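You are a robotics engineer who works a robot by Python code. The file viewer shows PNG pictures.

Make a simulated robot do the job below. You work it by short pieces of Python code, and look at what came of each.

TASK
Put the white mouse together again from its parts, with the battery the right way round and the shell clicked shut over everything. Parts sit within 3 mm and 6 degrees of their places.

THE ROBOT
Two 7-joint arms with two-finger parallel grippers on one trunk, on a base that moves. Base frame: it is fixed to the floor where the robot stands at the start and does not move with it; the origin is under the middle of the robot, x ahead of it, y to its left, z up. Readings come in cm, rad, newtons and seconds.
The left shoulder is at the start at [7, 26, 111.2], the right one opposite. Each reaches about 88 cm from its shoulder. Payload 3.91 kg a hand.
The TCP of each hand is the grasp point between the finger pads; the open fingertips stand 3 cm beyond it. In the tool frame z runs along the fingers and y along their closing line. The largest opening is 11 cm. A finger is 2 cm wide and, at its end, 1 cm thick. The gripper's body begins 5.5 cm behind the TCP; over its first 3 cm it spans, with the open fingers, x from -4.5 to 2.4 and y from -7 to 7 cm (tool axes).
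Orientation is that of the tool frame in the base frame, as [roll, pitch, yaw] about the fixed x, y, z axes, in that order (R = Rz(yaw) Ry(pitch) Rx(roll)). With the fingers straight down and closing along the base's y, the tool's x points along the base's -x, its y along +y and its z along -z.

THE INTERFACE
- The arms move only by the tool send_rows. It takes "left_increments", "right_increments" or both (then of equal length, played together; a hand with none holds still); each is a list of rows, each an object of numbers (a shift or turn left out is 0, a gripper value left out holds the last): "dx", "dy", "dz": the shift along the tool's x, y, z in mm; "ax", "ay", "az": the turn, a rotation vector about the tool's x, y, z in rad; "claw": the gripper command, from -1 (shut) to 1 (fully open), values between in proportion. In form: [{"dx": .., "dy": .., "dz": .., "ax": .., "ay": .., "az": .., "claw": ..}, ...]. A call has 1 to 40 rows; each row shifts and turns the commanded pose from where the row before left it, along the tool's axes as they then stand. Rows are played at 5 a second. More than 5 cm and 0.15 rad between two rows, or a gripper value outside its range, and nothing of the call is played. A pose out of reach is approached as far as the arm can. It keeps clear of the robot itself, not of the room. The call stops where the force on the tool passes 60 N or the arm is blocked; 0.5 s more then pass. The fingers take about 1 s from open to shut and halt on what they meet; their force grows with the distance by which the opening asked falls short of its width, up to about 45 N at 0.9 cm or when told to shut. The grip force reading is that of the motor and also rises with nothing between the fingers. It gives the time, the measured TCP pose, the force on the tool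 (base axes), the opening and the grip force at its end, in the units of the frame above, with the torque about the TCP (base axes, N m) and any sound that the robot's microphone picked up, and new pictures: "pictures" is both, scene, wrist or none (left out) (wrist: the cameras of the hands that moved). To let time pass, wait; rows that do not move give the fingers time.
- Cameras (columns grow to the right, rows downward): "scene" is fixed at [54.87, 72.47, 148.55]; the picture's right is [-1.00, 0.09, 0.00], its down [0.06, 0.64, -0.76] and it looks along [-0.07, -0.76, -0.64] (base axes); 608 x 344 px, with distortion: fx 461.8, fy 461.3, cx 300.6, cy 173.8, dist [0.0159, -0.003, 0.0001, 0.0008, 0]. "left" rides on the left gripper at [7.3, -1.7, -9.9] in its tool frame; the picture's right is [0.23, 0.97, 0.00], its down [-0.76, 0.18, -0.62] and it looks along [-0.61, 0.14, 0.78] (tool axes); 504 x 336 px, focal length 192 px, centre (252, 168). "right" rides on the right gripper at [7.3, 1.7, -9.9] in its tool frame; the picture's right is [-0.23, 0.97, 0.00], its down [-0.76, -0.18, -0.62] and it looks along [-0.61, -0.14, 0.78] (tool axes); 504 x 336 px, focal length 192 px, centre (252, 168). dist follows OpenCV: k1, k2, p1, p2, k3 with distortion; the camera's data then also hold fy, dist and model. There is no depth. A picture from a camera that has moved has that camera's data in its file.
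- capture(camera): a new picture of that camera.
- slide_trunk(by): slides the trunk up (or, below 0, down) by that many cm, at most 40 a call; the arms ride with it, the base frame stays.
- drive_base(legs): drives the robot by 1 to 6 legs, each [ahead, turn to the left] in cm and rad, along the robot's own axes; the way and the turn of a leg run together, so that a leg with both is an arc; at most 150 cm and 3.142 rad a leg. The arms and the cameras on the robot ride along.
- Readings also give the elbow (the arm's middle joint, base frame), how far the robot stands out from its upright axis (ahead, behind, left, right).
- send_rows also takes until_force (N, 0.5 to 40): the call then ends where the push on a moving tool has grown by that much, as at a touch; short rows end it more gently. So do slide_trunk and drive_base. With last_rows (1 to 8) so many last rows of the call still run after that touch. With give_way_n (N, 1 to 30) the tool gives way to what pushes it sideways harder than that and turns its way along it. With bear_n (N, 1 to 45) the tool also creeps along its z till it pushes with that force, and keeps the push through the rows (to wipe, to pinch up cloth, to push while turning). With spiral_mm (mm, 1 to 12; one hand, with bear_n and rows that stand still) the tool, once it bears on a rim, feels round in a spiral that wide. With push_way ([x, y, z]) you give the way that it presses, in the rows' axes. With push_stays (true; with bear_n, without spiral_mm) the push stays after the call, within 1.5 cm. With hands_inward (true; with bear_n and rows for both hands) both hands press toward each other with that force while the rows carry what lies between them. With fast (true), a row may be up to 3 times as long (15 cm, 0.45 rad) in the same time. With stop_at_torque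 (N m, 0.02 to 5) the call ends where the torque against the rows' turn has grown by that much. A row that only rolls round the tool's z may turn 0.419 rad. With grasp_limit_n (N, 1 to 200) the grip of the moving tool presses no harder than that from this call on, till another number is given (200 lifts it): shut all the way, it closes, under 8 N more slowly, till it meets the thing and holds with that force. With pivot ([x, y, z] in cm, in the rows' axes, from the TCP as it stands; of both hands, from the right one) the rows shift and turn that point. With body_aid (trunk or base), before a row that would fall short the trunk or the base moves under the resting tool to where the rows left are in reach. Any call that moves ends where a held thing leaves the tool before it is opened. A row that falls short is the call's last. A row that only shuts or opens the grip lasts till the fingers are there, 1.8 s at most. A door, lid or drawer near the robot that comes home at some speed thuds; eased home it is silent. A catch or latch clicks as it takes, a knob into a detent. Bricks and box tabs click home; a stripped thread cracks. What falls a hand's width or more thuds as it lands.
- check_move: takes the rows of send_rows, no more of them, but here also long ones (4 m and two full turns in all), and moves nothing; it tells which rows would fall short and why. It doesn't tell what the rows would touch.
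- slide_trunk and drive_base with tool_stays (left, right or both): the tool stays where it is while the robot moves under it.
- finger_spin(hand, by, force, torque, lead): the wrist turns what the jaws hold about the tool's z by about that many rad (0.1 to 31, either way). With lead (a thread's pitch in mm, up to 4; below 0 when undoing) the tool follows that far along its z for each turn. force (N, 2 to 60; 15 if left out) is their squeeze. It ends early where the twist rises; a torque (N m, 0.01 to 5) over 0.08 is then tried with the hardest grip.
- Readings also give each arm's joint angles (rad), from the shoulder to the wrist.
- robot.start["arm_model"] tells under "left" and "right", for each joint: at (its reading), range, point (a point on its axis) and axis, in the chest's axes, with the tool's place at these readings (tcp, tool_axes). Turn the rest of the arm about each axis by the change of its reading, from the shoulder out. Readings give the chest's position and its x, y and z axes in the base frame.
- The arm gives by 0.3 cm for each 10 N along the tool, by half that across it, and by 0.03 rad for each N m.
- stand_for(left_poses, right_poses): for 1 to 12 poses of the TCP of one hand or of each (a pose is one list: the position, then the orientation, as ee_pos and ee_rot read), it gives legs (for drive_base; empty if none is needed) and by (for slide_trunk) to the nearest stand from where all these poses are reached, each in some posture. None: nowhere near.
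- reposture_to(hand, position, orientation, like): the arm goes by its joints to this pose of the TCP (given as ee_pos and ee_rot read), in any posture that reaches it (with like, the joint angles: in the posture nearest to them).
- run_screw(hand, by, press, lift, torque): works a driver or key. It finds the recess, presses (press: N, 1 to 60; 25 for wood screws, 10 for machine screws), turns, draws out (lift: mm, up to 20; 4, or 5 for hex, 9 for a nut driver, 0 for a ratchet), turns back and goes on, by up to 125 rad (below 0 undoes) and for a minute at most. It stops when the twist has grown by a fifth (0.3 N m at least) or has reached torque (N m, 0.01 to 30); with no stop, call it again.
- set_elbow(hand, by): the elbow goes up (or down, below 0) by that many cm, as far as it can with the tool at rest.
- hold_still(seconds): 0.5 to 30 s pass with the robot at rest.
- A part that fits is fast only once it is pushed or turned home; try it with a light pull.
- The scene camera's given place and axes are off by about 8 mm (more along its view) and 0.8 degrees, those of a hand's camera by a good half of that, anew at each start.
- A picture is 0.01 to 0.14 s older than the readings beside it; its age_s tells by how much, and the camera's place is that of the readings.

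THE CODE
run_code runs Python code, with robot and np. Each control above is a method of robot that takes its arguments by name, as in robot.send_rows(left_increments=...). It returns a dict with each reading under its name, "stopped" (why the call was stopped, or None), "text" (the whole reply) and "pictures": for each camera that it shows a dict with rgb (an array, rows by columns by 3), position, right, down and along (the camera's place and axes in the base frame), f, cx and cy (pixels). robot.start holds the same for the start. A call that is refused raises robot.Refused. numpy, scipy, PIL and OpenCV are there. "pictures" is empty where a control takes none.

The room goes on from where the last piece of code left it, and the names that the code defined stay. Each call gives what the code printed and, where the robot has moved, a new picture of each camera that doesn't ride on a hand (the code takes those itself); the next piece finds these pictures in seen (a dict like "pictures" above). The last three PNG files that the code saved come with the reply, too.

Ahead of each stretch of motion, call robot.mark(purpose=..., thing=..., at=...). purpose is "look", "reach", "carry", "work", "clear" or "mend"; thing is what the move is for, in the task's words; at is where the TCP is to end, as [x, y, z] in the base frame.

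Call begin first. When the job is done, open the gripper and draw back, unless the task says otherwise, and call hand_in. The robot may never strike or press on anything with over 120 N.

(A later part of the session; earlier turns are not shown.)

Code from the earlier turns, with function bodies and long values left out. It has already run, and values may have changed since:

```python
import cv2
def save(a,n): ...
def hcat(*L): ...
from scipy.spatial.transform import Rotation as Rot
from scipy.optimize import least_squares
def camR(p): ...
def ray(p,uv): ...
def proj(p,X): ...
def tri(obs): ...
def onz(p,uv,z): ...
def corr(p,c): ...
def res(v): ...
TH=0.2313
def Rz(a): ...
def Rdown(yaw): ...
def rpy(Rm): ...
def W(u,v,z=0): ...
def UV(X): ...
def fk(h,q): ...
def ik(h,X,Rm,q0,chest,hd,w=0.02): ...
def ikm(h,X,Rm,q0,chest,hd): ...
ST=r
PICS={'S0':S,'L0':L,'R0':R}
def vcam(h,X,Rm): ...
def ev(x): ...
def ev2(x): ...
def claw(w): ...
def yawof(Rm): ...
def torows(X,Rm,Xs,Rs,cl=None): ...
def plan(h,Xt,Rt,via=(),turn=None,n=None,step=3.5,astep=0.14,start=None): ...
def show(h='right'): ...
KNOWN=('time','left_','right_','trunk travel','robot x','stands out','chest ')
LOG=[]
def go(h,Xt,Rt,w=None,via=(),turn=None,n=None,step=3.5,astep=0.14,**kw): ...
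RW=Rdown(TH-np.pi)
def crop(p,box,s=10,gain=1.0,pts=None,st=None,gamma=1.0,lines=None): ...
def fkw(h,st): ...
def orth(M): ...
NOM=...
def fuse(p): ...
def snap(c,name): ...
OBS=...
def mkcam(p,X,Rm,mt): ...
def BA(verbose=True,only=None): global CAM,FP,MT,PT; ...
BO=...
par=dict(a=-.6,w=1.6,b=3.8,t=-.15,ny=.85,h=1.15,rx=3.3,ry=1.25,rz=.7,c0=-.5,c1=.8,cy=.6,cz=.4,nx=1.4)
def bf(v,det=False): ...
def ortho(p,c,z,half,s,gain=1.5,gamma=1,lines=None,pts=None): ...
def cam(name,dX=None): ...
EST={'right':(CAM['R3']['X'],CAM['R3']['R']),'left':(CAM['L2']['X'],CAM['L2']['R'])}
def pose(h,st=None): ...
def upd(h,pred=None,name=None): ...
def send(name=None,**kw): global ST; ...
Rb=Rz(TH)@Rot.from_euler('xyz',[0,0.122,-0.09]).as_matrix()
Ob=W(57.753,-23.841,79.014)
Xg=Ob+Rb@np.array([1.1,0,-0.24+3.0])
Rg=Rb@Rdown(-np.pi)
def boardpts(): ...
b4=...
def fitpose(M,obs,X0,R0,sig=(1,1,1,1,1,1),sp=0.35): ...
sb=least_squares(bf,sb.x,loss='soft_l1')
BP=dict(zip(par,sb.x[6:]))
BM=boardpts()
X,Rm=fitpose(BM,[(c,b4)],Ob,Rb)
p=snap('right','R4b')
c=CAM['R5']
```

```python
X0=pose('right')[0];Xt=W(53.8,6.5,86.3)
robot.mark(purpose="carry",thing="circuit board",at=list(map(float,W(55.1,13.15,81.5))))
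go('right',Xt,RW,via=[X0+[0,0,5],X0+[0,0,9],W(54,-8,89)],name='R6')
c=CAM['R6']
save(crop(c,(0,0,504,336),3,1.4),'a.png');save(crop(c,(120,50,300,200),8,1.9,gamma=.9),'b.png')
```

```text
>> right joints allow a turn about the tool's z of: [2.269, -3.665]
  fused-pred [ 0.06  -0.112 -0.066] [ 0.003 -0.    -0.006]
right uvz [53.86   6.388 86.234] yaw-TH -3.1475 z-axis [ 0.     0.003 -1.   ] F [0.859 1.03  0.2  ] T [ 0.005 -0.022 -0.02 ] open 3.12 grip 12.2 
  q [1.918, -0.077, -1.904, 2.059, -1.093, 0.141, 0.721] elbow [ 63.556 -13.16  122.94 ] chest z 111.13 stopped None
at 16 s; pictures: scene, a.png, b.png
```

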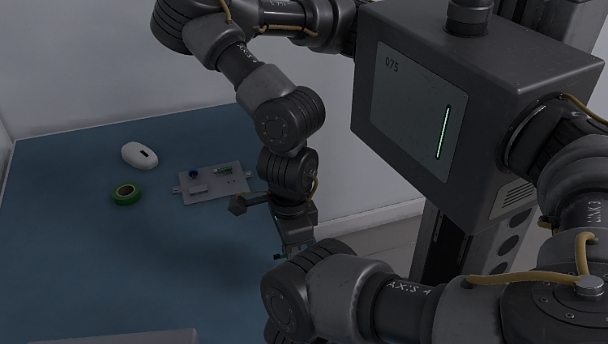

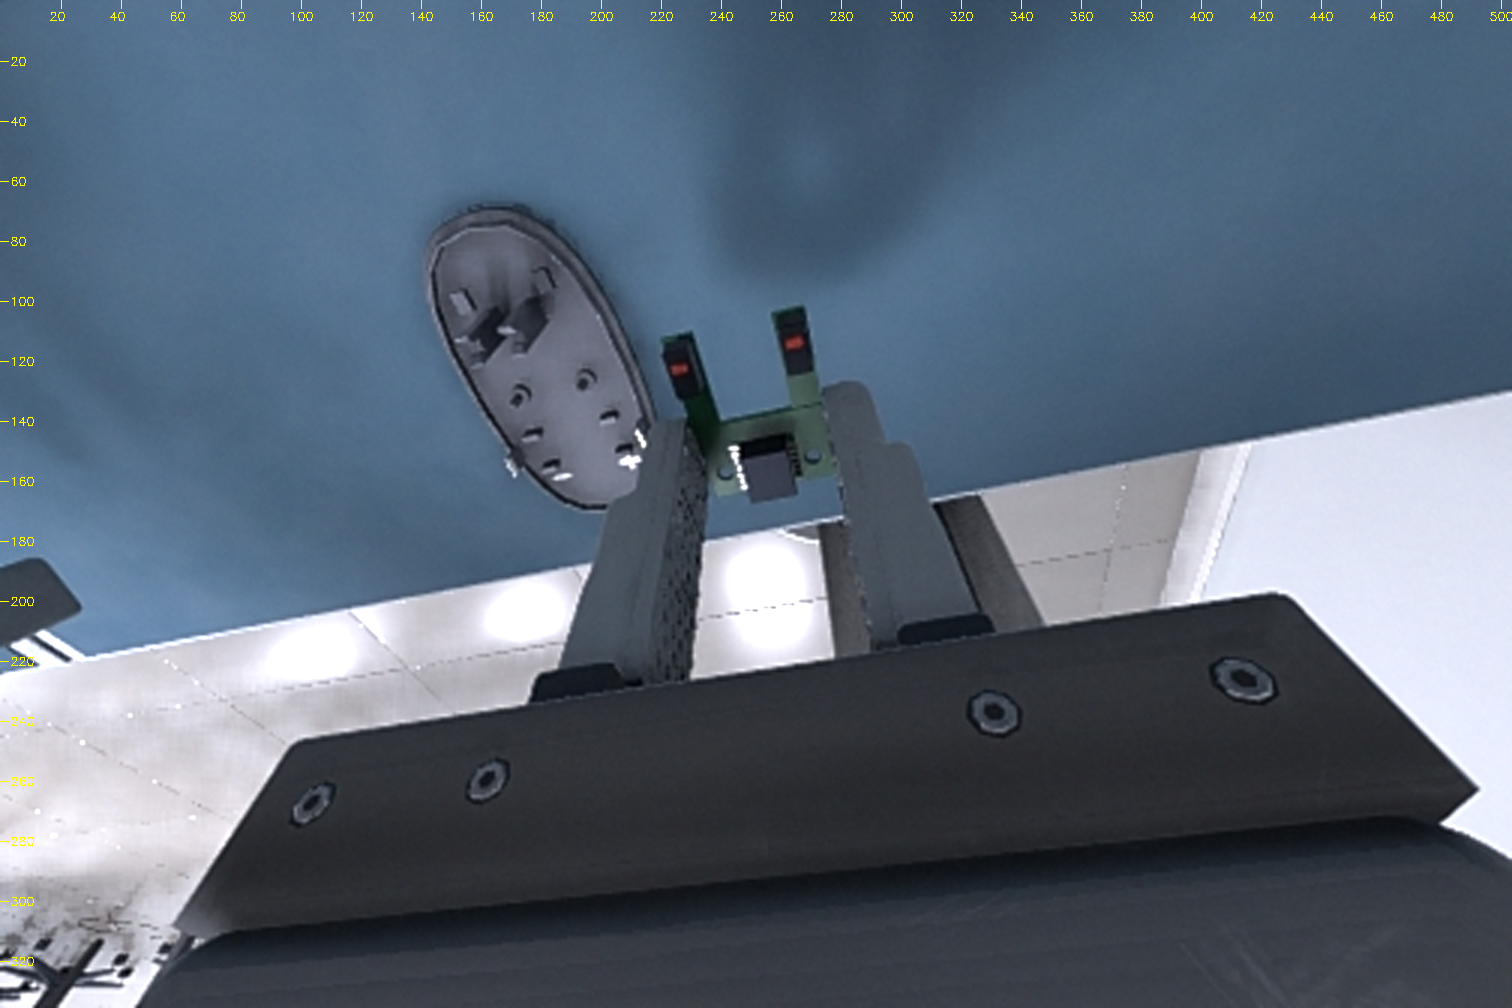

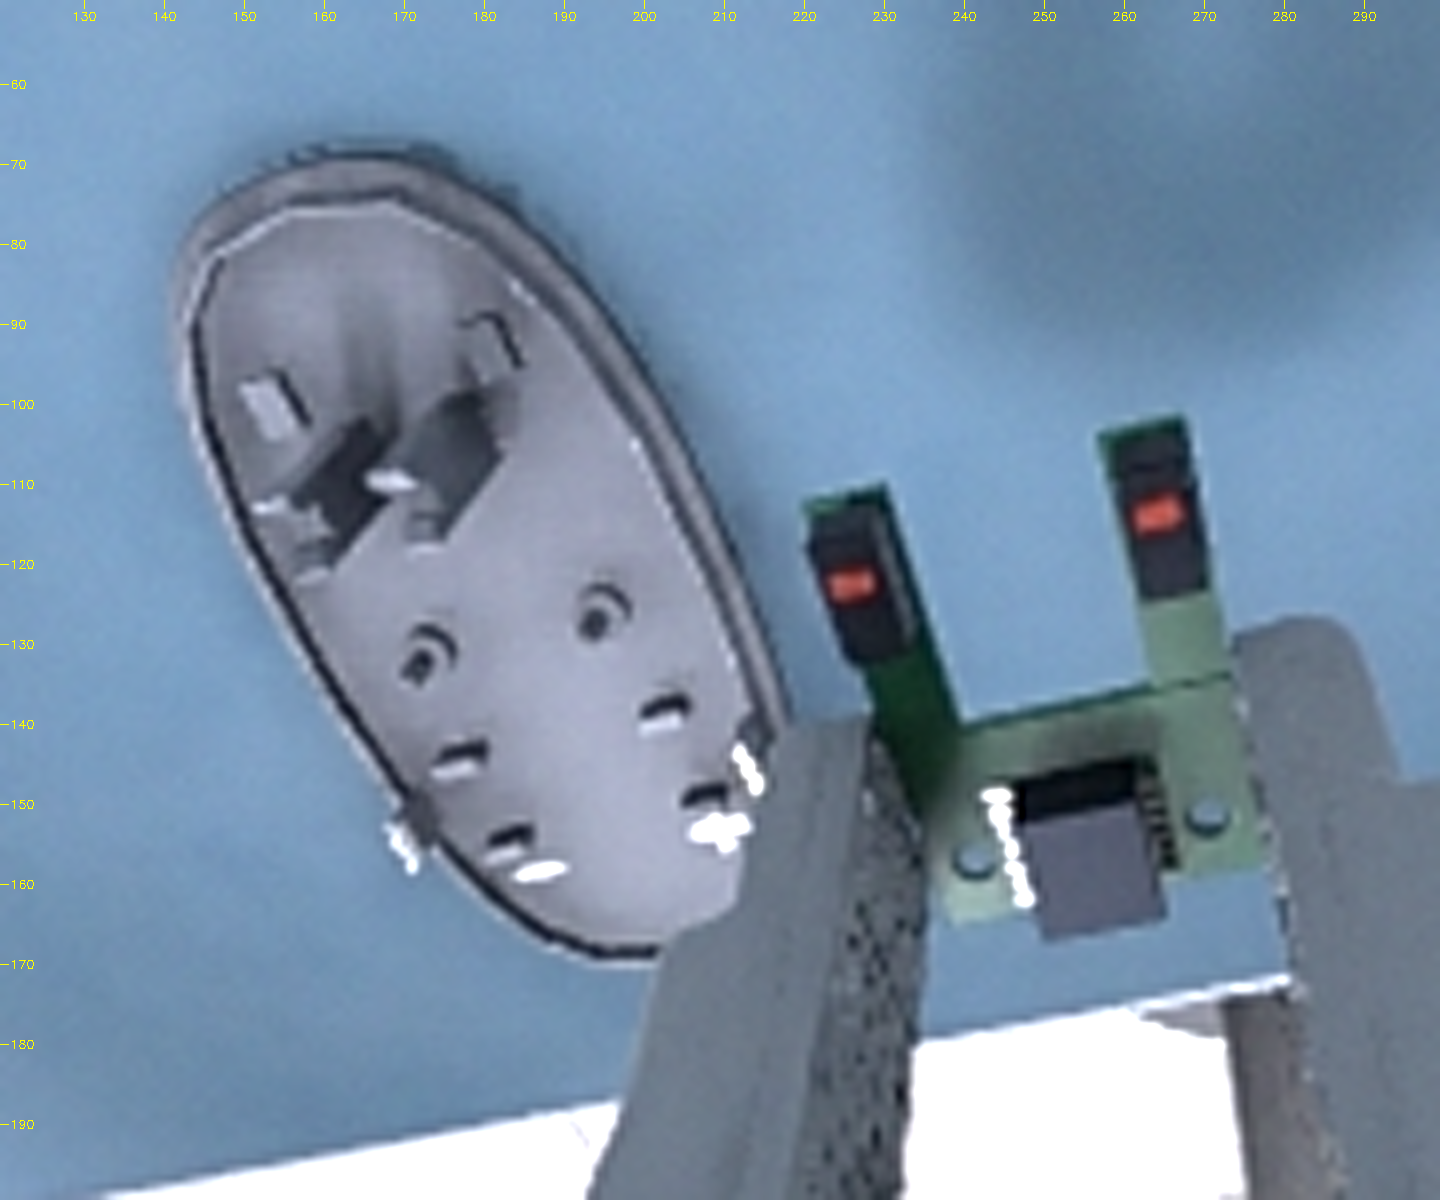

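```python
for k,uv in {'plus':(209.5,153.1),'minus':(187,158.4),'cplus':(213.1,145.5),'cminus':(169.9,155.25),'ribmf':(202.1,140),'ribpf':(176.1,145.5),'ribpr':(182.75,156.1),'forkmf':(168.5,109.75),'forkpf':(153.5,112.75),'bossm':(194.4,126.4),'bossp':(172.5,131.4)}.items(): OBS[k]['R6']=uv
OBS['bossm']['L2']=(38.7,72.9);OBS['bossp']['L2']=(66.5,82.3)
OBS['bossm']['R1']=(373.6,54.6,2);OBS['bossp']['R1']=(387.2,53.8,2)
BA(only=list(OBS)[-14:])
c=CAM['R6']
def lsnap(n):
    p=snap('left',n);q=dict(CAM['L2']);q['rgb']=p['rgb'];CAM[n]=q
    print('left shift',p['position']-PICS['L2']['position']);return q
l=lsnap('L3')
def shift(a,b,box):
    x0,y0,x1,y1=box;A=a['rgb'][y0:y1,x0:x1].astype(np.float32).mean(2);B=b['rgb'].astype(np.float32).mean(2)
    M=np.array([[1,0,x0],[0,1,y0]],np.float32)
    cc,M=cv2.findTransformECC(A,B,M,cv2.MOTION_TRANSLATION,(3,100,1e-6),None,1);return np.array([M[0,2]-x0,M[1,2]-y0,cc])
print(shift(CAM['L2'],l,(5,2,100,140)),shift(CAM['R4'],c,(220,115,232,130)),shift(CAM['R4'],c,(259,107,270,122)),shift(CAM['R4'],c,(241,143,267,165)))
save(hcat(crop(c,(135,62,225,175),10,1.8,pts=proj(c,np.array([PT[k] for k in list(OBS)[-14:]]))),crop(l,(0,0,100,140),8,1.7,pts=proj(l,np.array([PT[k] for k in list(OBS)[-14:]])))),'a.png')
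save(crop(c,(214,96,284,172),15,2.0,gamma=.85),'b.png')
```

```text
rms 0.5854844582921142 
 [[-0.226  0.074  0.663  0.01   0.003  0.009]
 [ 0.083 -0.159  0.559  0.003  0.002  0.008]
 [ 0.618  0.193 -0.609  0.009 -0.001  0.002]] sd right [0.049 0.03  0.063 0.002 0.002 0.001] finger [0.967 0.063 2.981]
L0 [-0.009  0.007  0.006  0.     0.001 -0.   ] tcp [ 55.833  13.891 108.626]
L2 [ 0.009 -0.015  0.001 -0.    -0.    -0.   ] tcp [54.364 31.233 85.67 ]
R0 [-0.005  0.003  0.002  0.     0.     0.   ] tcp [ 31.638 -22.354 106.172]
R1 [-0.002  0.005  0.042  0.001  0.    -0.   ] tcp [ 55.466  -8.768 106.198]
R2 [ 0.003 -0.003 -0.017 -0.    -0.    -0.   ] tcp [ 58.603 -20.394  96.707]
R3 [-0.041  0.034  0.011  0.     0.    -0.   ] tcp [ 59.169 -24.085  86.927]
R4 [ 0.064  0.008 -0.006  0.    -0.     0.   ] tcp [ 59.064 -23.847  81.69 ]
R6 [-0.008 -0.045 -0.039 -0.     0.    -0.   ] tcp [53.842  6.346 86.195]
[-0.139 -0.222  0.149  0.174  0.086  0.271 -0.369 -1.001  0.054  0.51   0.135 -0.02 ] [ 0.094  0.244  0.033 -0.257  0.012 -0.446 -0.13   0.474]
plus [50.988 11.875 78.325] [0.044 0.04  0.085] {'S0': [-0.2, -0.1], 'L0': [-0.0, -0.4], 'R0': [-0.3, 0.1], 'L2': [0.0, 0.1], 'R1': [-0.0, 0.2], 'R6': [-0.2, 0.3]}
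minus [50.946 14.517 78.278] [0.044 0.04  0.085] {'S0': [-0.3, -0.0], 'L0': [-0.0, -0.1], 'R0': [0.1, -0.3], 'L2': [-0.1, 0.1], 'R1': [-0.0, -0.2], 'R6': [-0.0, -0.1]}
pinm [54.36  12.004 79.109] [0.059 0.086 0.117] {'L2': [-0.0, 0.0], 'R1': [-0.0, -0.4]}
bossm [54.416 12.021 78.527] [0.046 0.043 0.089] {'L2': [-0.0, -0.1], 'R1': [0.1, 0.4], 'L0': [0.4, -0.7], 'R6': [-0.1, -0.1]}
pinp [54.367 14.342 79.155] [0.059 0.079 0.12 ] {'L2': [-0.0, 0.0], 'R1': [-0.0, -0.2]}
bossp [54.423 14.31  78.542] [0.047 0.043 0.088] {'L2': [-0.0, 0.0], 'R1': [0.4, 0.2], 'L0': [0.1, -0.2], 'R6': [0.1, 0.0]}
forkmf [57.085 12.538 80.601] [0.044 0.04  0.084] {'L2': [0.0, -0.4], 'R1': [0.1, 0.4], 'L0': [-0.1, 0.0], 'R6': [-0.1, -0.1]}
forkpf [57.103 13.822 80.57 ] [0.043 0.04  0.084] {'L2': [0.0, 0.4], 'R1': [0.1, 0.1], 'L0': [0.1, 0.0], 'R0': [0.1, 0.0], 'R6': [0.5, 0.2]}
forkmr [56.374 12.55  80.614] [0.05  0.048 0.091] {'L2': [0.1, -0.3], 'R1': [0.1, 0.0], 'L0': [-0.1, 1.3]}
cplus [52.288 10.827 79.105] [0.044 0.044 0.088] {'L2': [-0.1, -0.1], 'L0': [-0.3, -0.1], 'S0': [-0.1, 0.3], 'R1': [1.3, -0.2], 'R6': [-0.0, -0.2]}
cminus [52.289 15.506 79.176] [0.047 0.043 0.088] {'L2': [-0.4, 0.5], 'L0': [0.0, 0.1], 'R1': [0.2, -0.2], 'R0': [0.1, 0.3], 'S0': [0.9, 0.1], 'R6': [0.2, -0.3]}
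ribmf [52.953 11.787 78.775] [0.044 0.041 0.087] {'L2': [-0.0, -0.1], 'R1': [-0.0, 0.0], 'L0': [0.1, -0.0], 'R6': [-0.0, -0.1]}
ribpr [51.604 14.582 78.766] [0.045 0.044 0.087] {'L2': [-0.0, -0.0], 'R1': [-0.4, -0.2], 'R6': [-0.3, 0.1]}
ribpf [52.972 14.59  78.797] [0.046 0.042 0.087] {'L2': [0.0, 0.1], 'R1': [-0.0, 0.1], 'R6': [0.1, 0.2]}
left shift [-0.01  0.04 -0.03]
[-0.517 -0.227  0.977] [0.03  0.051 0.956] [-0.014  0.996  0.627] [ 0.006 -0.095  0.929]
at 16 s; pictures: a.png, b.png
```

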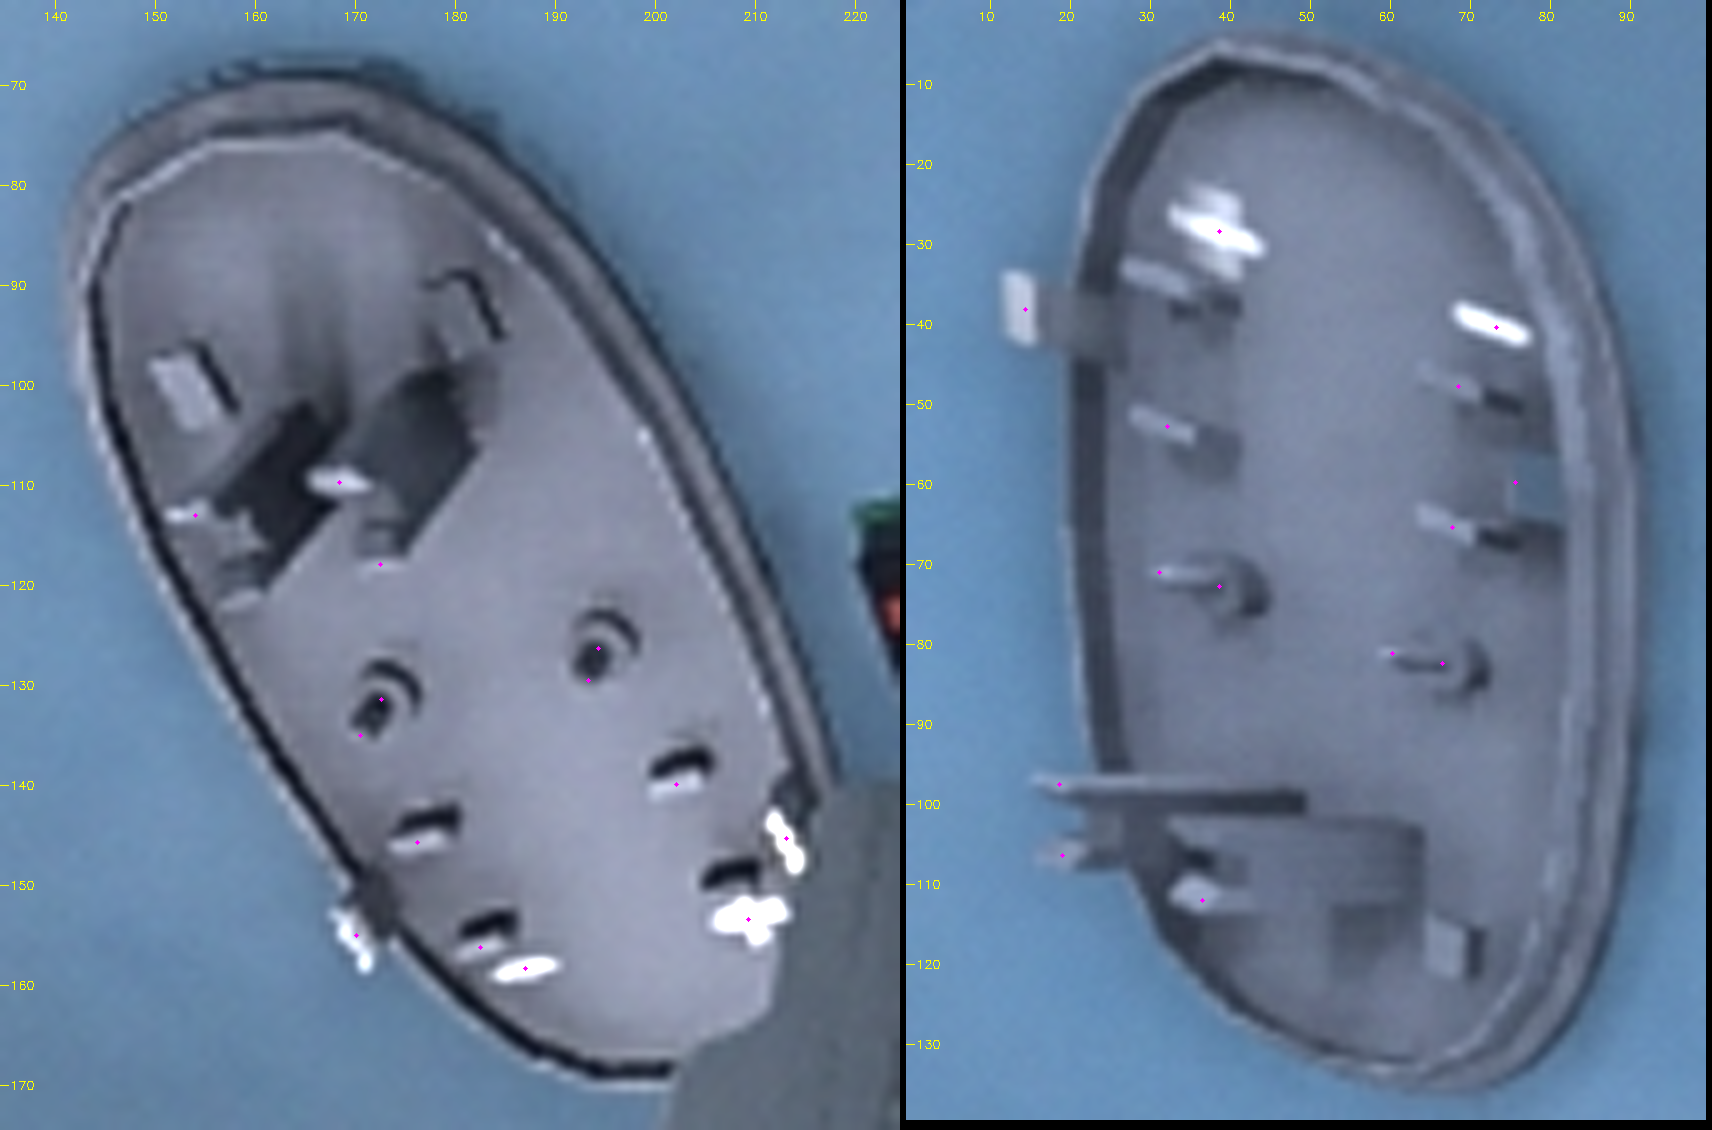

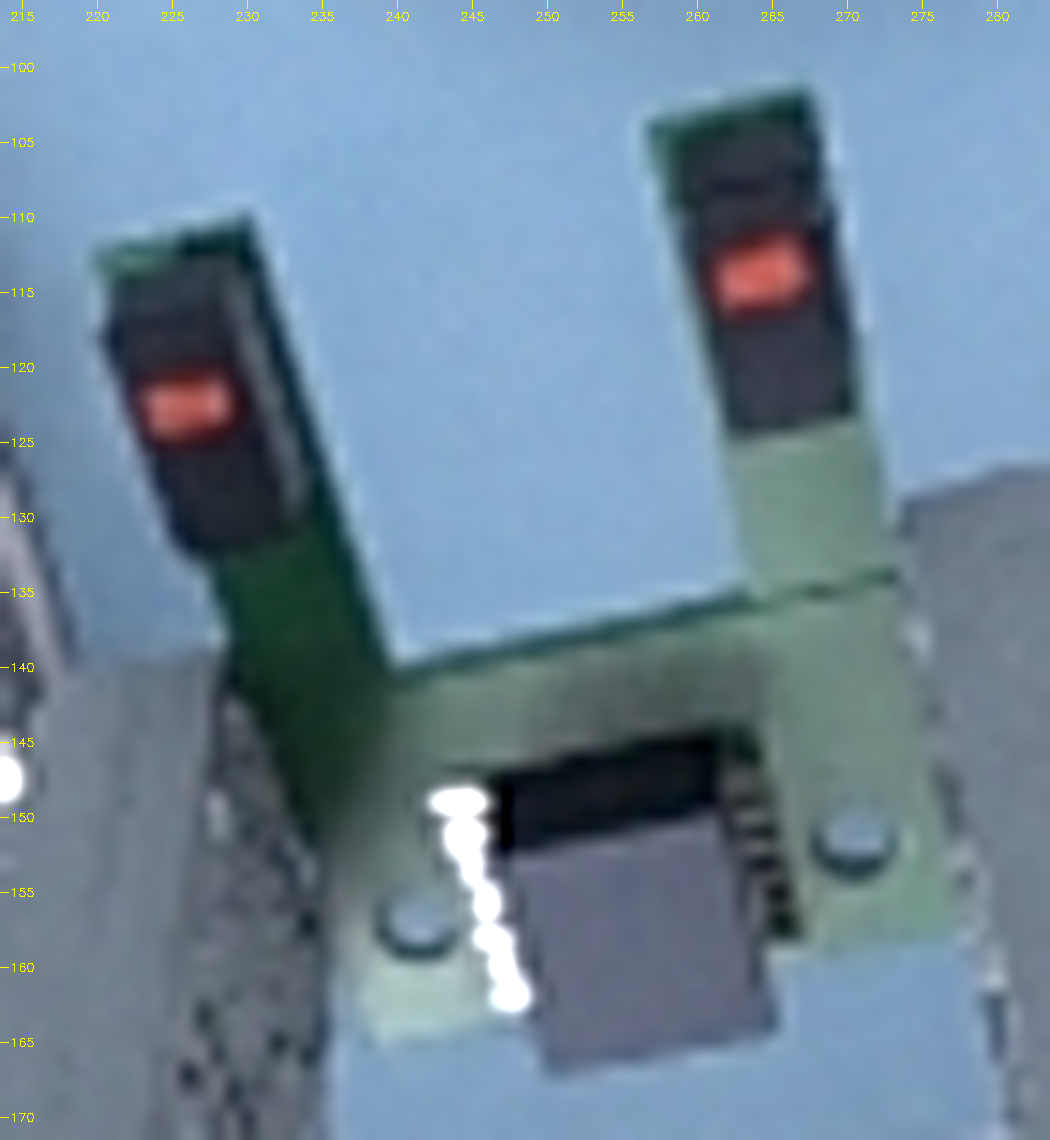

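```python
b6={'front+b':(219.5,111.9),'fin+b':(230.3,109.7),'fin-b':(256.4,103.6),'front-b':(267.5,101.1),'red+':(226,122.6),'red-':(264.2,113.7),'notch+':(239.7,141.2),'hole+':(241.4,157),'hole-':(270.5,151.7),'rear+':(238.4,165.5),'rear-':(277.6,158.2),'chipr+':(250,167.5),'chipr-':(265.6,164.2),'chipf+':(246.6,152.8),'chipf-':(261.6,149.4)}
X,Rm=fitpose(BM,[(c,b6)],c['X']+c['R']@np.array([-.75,0,2.68]),c['R']@Rdown(-np.pi).T,sig=(1,1,.1,.015,.015,1))
Hb=(c['R'].T@(X-c['X']),c['R'].T@Rm);print(Hb[0],Rot.from_matrix(Rdown(-np.pi)@Hb[1]).as_euler('xyz'))
print({n:np.round(proj(c,X+Rm@BM[n])[0]-b6[n],1).tolist() for n in b6})
EST['right']=(c['X'],c['R'])
def tool_for(H,X,Rm):
    Rt=Rm@H[1].T;return X-Rt@H[0],Rt
Xt,Rt=tool_for(Hb,W(54.40,13.165,81.35),Rz(TH-0.002));print(UV(Xt),UV(Rt[:,2]))
go('right',Xt,Rt,via=[Xt+[0,0,2.2]],step=2,name='R7')
c=CAM['R7'];l=lsnap('L4')
BK=list(OBS)[-14:]
def held(H,M,c): return c['X']+(H[0]+np.array(list(M.values()))@H[1].T)@c['R'].T
pts=np.r_[np.array([PT[k] for k in BK]),held(Hb,BM,c)]
save(hcat(crop(c,(200,65,300,190),9,1.8,pts=proj(c,pts)),crop(l,(0,0,100,140),8,1.7,pts=proj(l,pts)))),'a.png')
```

```text
Traceback (most recent call last):
  File "code25", line 15
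    save(hcat(crop(c,(200,65,300,190),9,1.8,pts=proj(c,pts)),crop(l,(0,0,100,140),8,1.7,pts=proj(l,pts)))),'a.png')
                                                                                                                  ^
SyntaxError: unmatched ')'
at 16 s; pictures: none, as the robot has not moved
```

```python
b6={'front+b':(219.5,111.9),'fin+b':(230.3,109.7),'fin-b':(256.4,103.6),'front-b':(267.5,101.1),'red+':(226,122.6),'red-':(264.2,113.7),'notch+':(239.7,141.2),'hole+':(241.4,157),'hole-':(270.5,151.7),'rear+':(238.4,165.5),'rear-':(277.6,158.2),'chipr+':(250,167.5),'chipr-':(265.6,164.2),'chipf+':(246.6,152.8),'chipf-':(261.6,149.4)}
X,Rm=fitpose(BM,[(c,b6)],c['X']+c['R']@np.array([-.75,0,2.68]),c['R']@Rdown(-np.pi).T,sig=(1,1,.1,.015,.015,1))
Hb=(c['R'].T@(X-c['X']),c['R'].T@Rm);print(Hb[0],Rot.from_matrix(Rdown(-np.pi)@Hb[1]).as_euler('xyz'))
print({n:np.round(proj(c,X+Rm@BM[n])[0]-b6[n],1).tolist() for n in b6})
EST['right']=(c['X'],c['R'])
def tool_for(H,X,Rm):
    Rt=Rm@H[1].T;return X-Rt@H[0],Rt
Xt,Rt=tool_for(Hb,W(54.40,13.165,81.35),Rz(TH-0.002));print(UV(Xt),UV(Rt[:,2]))
assert np.linalg.norm(UV(Xt)-[55.15,13.16,84.03])<0.3
go('right',Xt,Rt,via=[Xt+[0,0,2.2]],step=2,name='R7')
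c=CAM['R7'];l=lsnap('L4')
BK=list(OBS)[-14:]
def held(H,M,c): return c['X']+(H[0]+np.array(list(M.values()))@H[1].T)@c['R'].T
pts=np.r_[np.array([PT[k] for k in BK]),held(Hb,BM,c)]
save(hcat(crop(c,(200,65,300,190),9,1.8,pts=proj(c,pts)),crop(l,(0,0,100,140),8,1.7,pts=proj(l,pts))),'a.png')
```

```text
fit [53.063  6.356 83.493] [ 0.003 -0.002 -0.009] sd [0.028 0.013 0.046 0.011 0.009 0.004] rms 1.04
[-0.779  0.002  2.702] [-0.    -0.002 -0.003]
{'front+b': [0.3, 0.4], 'fin+b': [-0.2, 0.2], 'fin-b': [0.3, 0.0], 'front-b': [0.0, 0.0], 'red+': [-0.4, -0.2], 'red-': [0.1, -0.0], 'notch+': [-0.2, -0.2], 'hole+': [0.3, 1.1], 'hole-': [0.1, 0.8], 'rear+': [-0.3, 0.1], 'rear-': [0.4, -0.3], 'chipr+': [-0.1, -0.5], 'chipr-': [-0.1, -0.2], 'chipf+': [-1.1, -0.2], 'chipf-': [0.4, -0.1]}
[55.185 13.167 84.05 ] [-0.002  0.    -1.   ]
>> right joints allow a turn about the tool's z of: [2.443, -2.793]
  fused-pred [0.131 0.04  0.037] [-0.002  0.003  0.002]
right uvz [55.316 13.207 84.087] yaw-TH -3.1391 z-axis [-0.005 -0.002 -1.   ] F [0.046 0.195 0.1  ] T [ 0.003 -0.031 -0.04 ] open 3.12 grip 12.1 
  q [1.862, -0.232, -1.934, 1.765, -1.094, 0.202, 0.592] elbow [ 61.643  -7.583 120.45 ] chest z 111.13 stopped None
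left shift [ 0.01  0.02 -0.02]
at 17 s; pictures: scene, a.png
```

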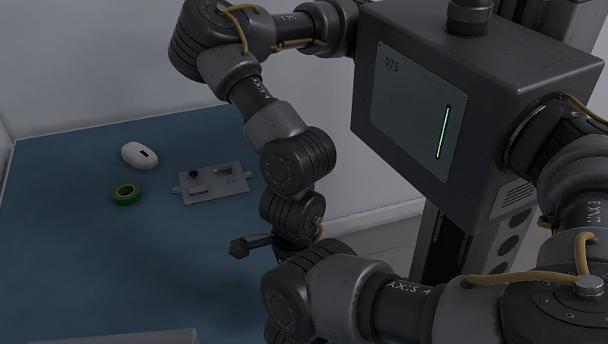

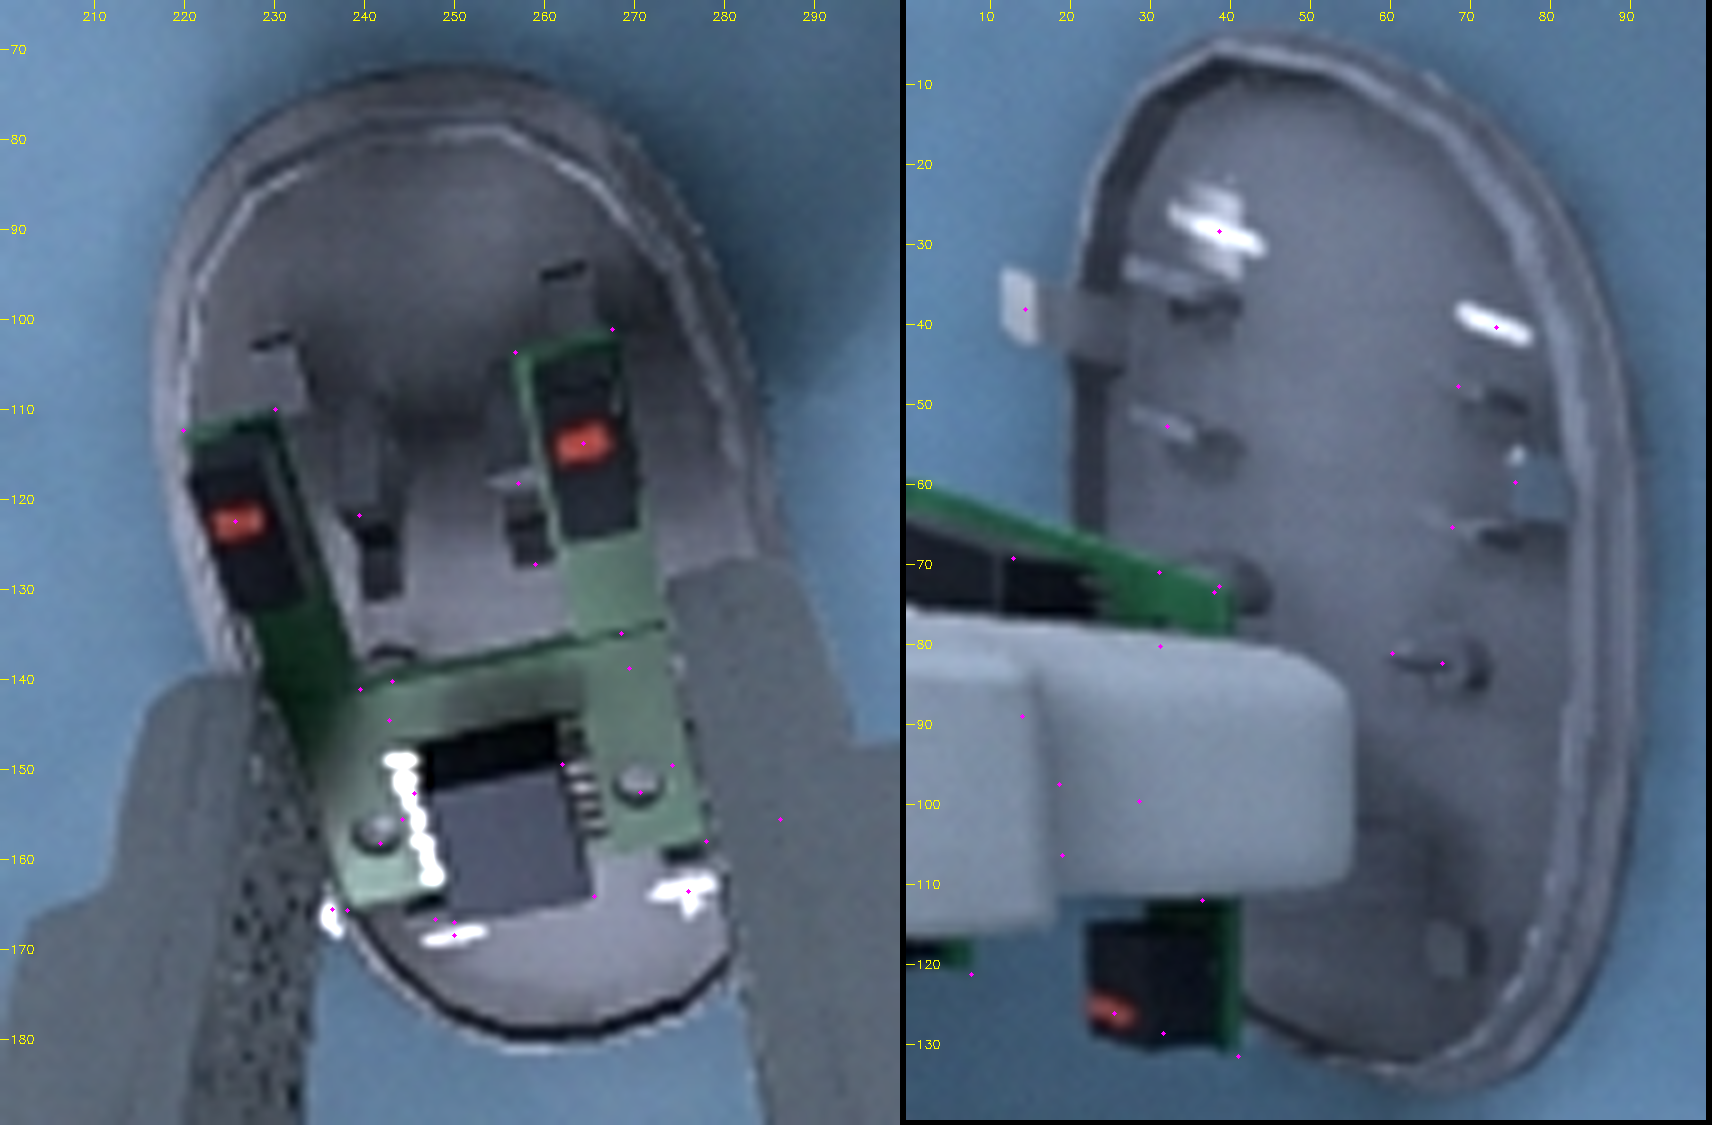

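```python
print(shift(CAM['L2'],l,(5,2,100,46)),shift(CAM['L2'],l,(30,20,48,34)),shift(CAM['L2'],l,(65,35,82,45)))
Xb=c['X']+c['R']@Hb[0];print(UV(Xb))
circ=lambda u,v,r:[(u+r*np.cos(a),v+r*np.sin(a)) for a in np.linspace(0,6.283,30)]
hs=[UV(Xb+c['R']@Hb[1]@BM[k]) for k in('hole+','hole-')]
save(hcat(ortho(c,UV(Xb),Xb[2],(1.2,2),200,1.9,pts=hs),ortho(CAM['R3'],(57.74,-23.83),79.08,(1.2,2),200,2.2,pts=[UV(W(*sb.x[:3])+Rb@BM[k]) for k in('hole+','hole-')])),'a.png')
save(hcat(crop(l,(0,54,56,138),13,1.9),crop(c,(225,105,290,185),13,1.9)),'b.png')
```

```text
[-0.319 -0.342  0.974] [-0.327 -0.31   0.992] [-0.29  -0.303  0.988]
[54.523 13.198 81.389]
at 17 s; pictures: a.png, b.png
```

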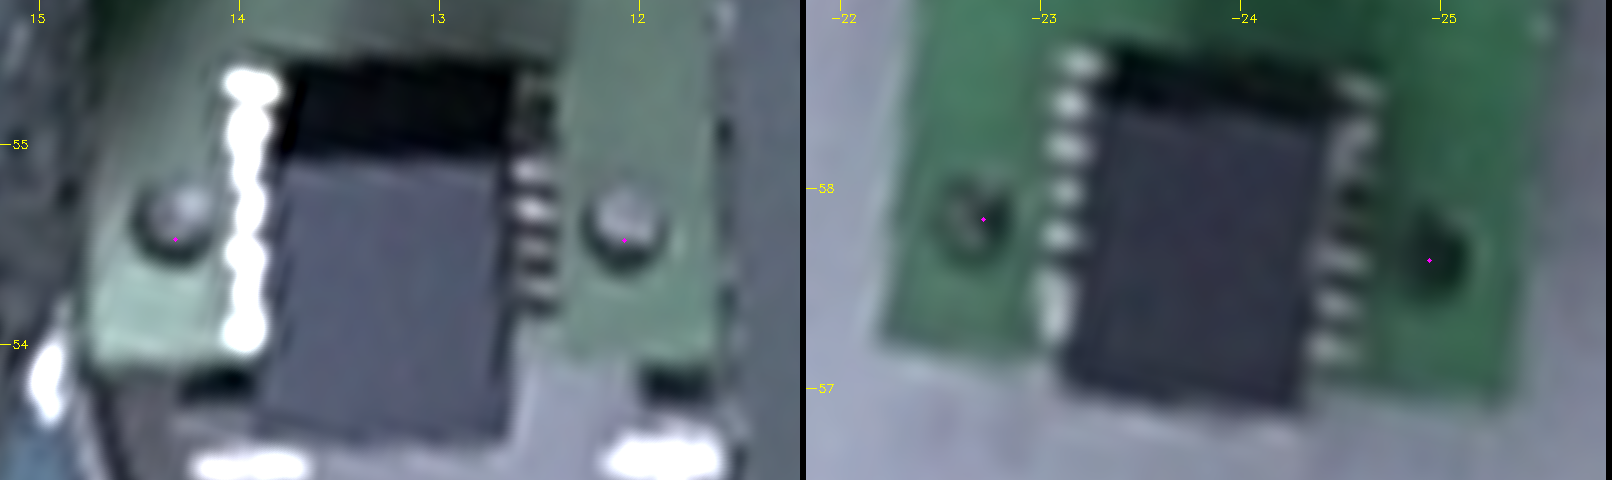

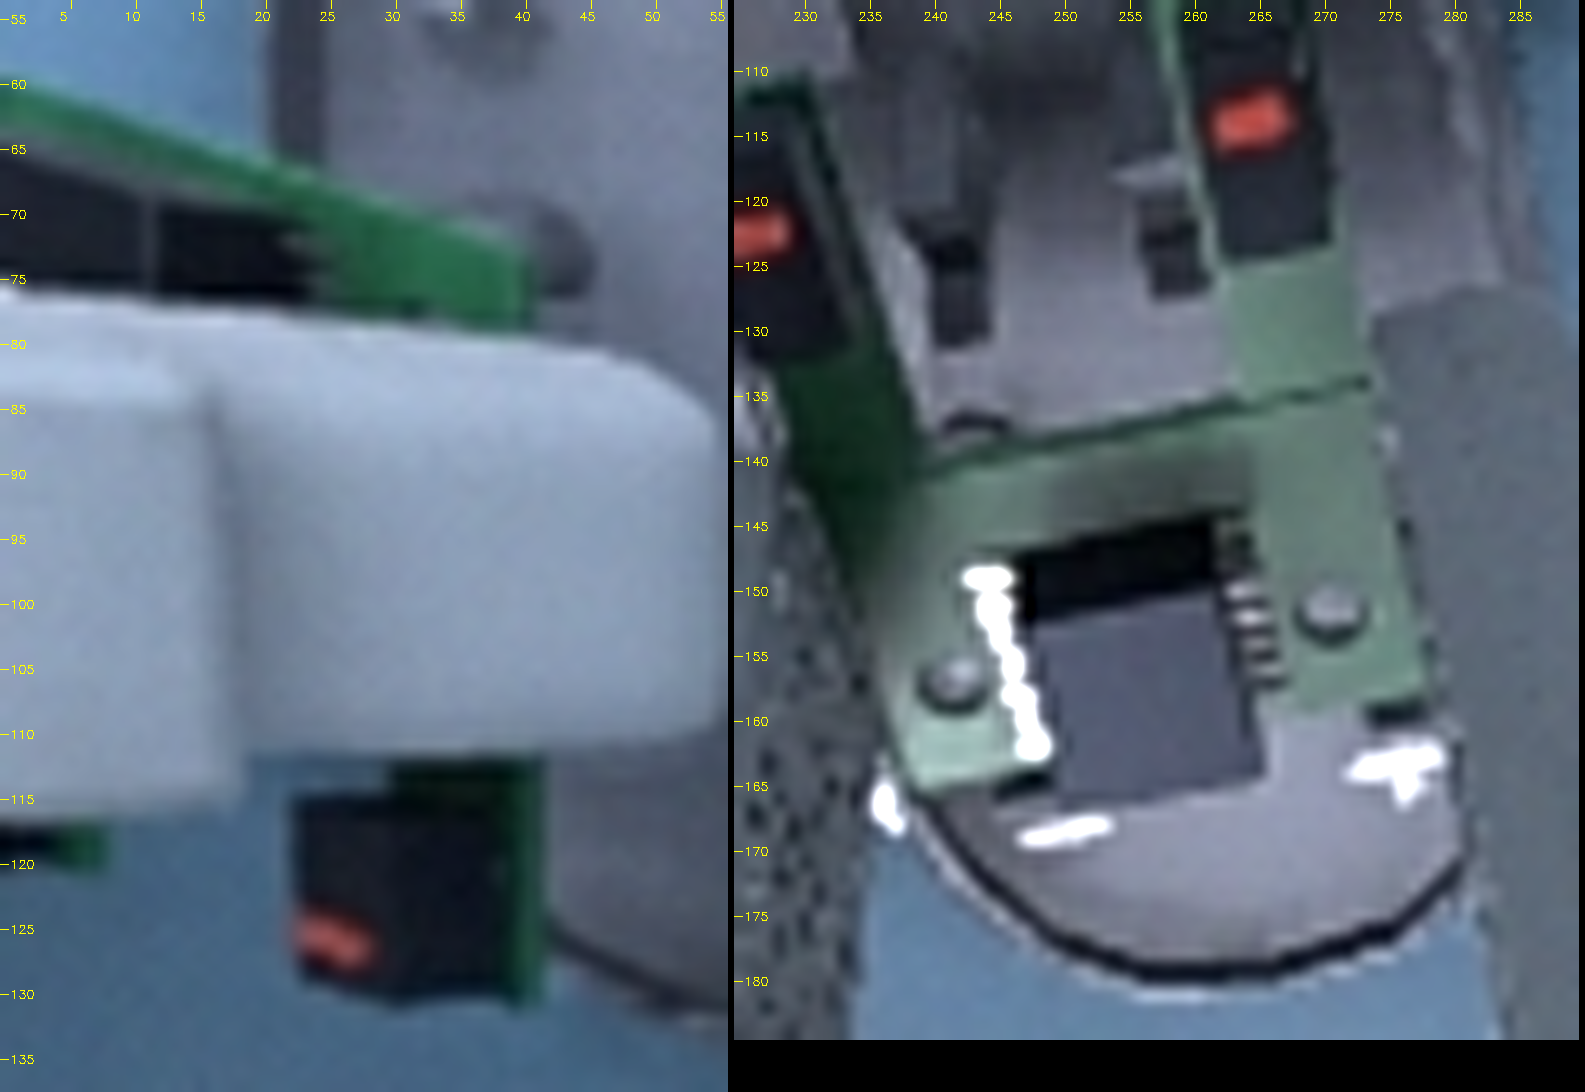

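```python
X,Rm=pose('right');Xt=X+W(-0.18,-0.03,-1.87)
go('right',Xt,Rm,via=[X+W(-0.2,-0.03,-0.1)],step=0.6,name='R8',until_force=3)
def both(rn,ln,H=None,M=None,extra=None,rbox=(200,65,300,200),lbox=(0,0,100,140)):
    global c,l
    c=CAM[rn];l=lsnap(ln)
    pts=np.array([PT[k] for k in BK])
    if H is not None: pts=np.r_[pts,held(H,M,c)]
    save(hcat(crop(c,rbox,9,1.8,pts=proj(c,pts)),crop(l,lbox,9,1.7,pts=proj(l,pts))),'a.png')
both('R8','L5',Hb,BM)
print(UV(c['X']+c['R']@Hb[0])+[0.075,0,0]);print(shift(CAM['L2'],l,(5,2,100,46)))
save(hcat(crop(l,(20,54,80,100),14,1.9),crop(c,(228,135,292,195),14,1.9)),'b.png')
```

```text
>> right joints allow a turn about the tool's z of: [2.443, -2.618]
  fused-pred [-0.155  0.054  0.063] [ 0.001 -0.002 -0.001]
right uvz [54.981 13.231 82.279] yaw-TH -3.1404 z-axis [-0.003 -0.001 -1.   ] F [0.412 0.006 0.3  ] T [-0.005 -0.019  0.   ] open 3.12 grip 12.1 
  q [1.824, -0.244, -1.958, 1.756, -1.086, 0.166, 0.592] elbow [ 61.656  -7.268 119.13 ] chest z 111.13 stopped None
left shift [ 0.    0.02 -0.02]
[54.268 13.225 79.58 ]
[-0.28  -0.268  0.975]
at 19 s; pictures: scene, a.png, b.png
```

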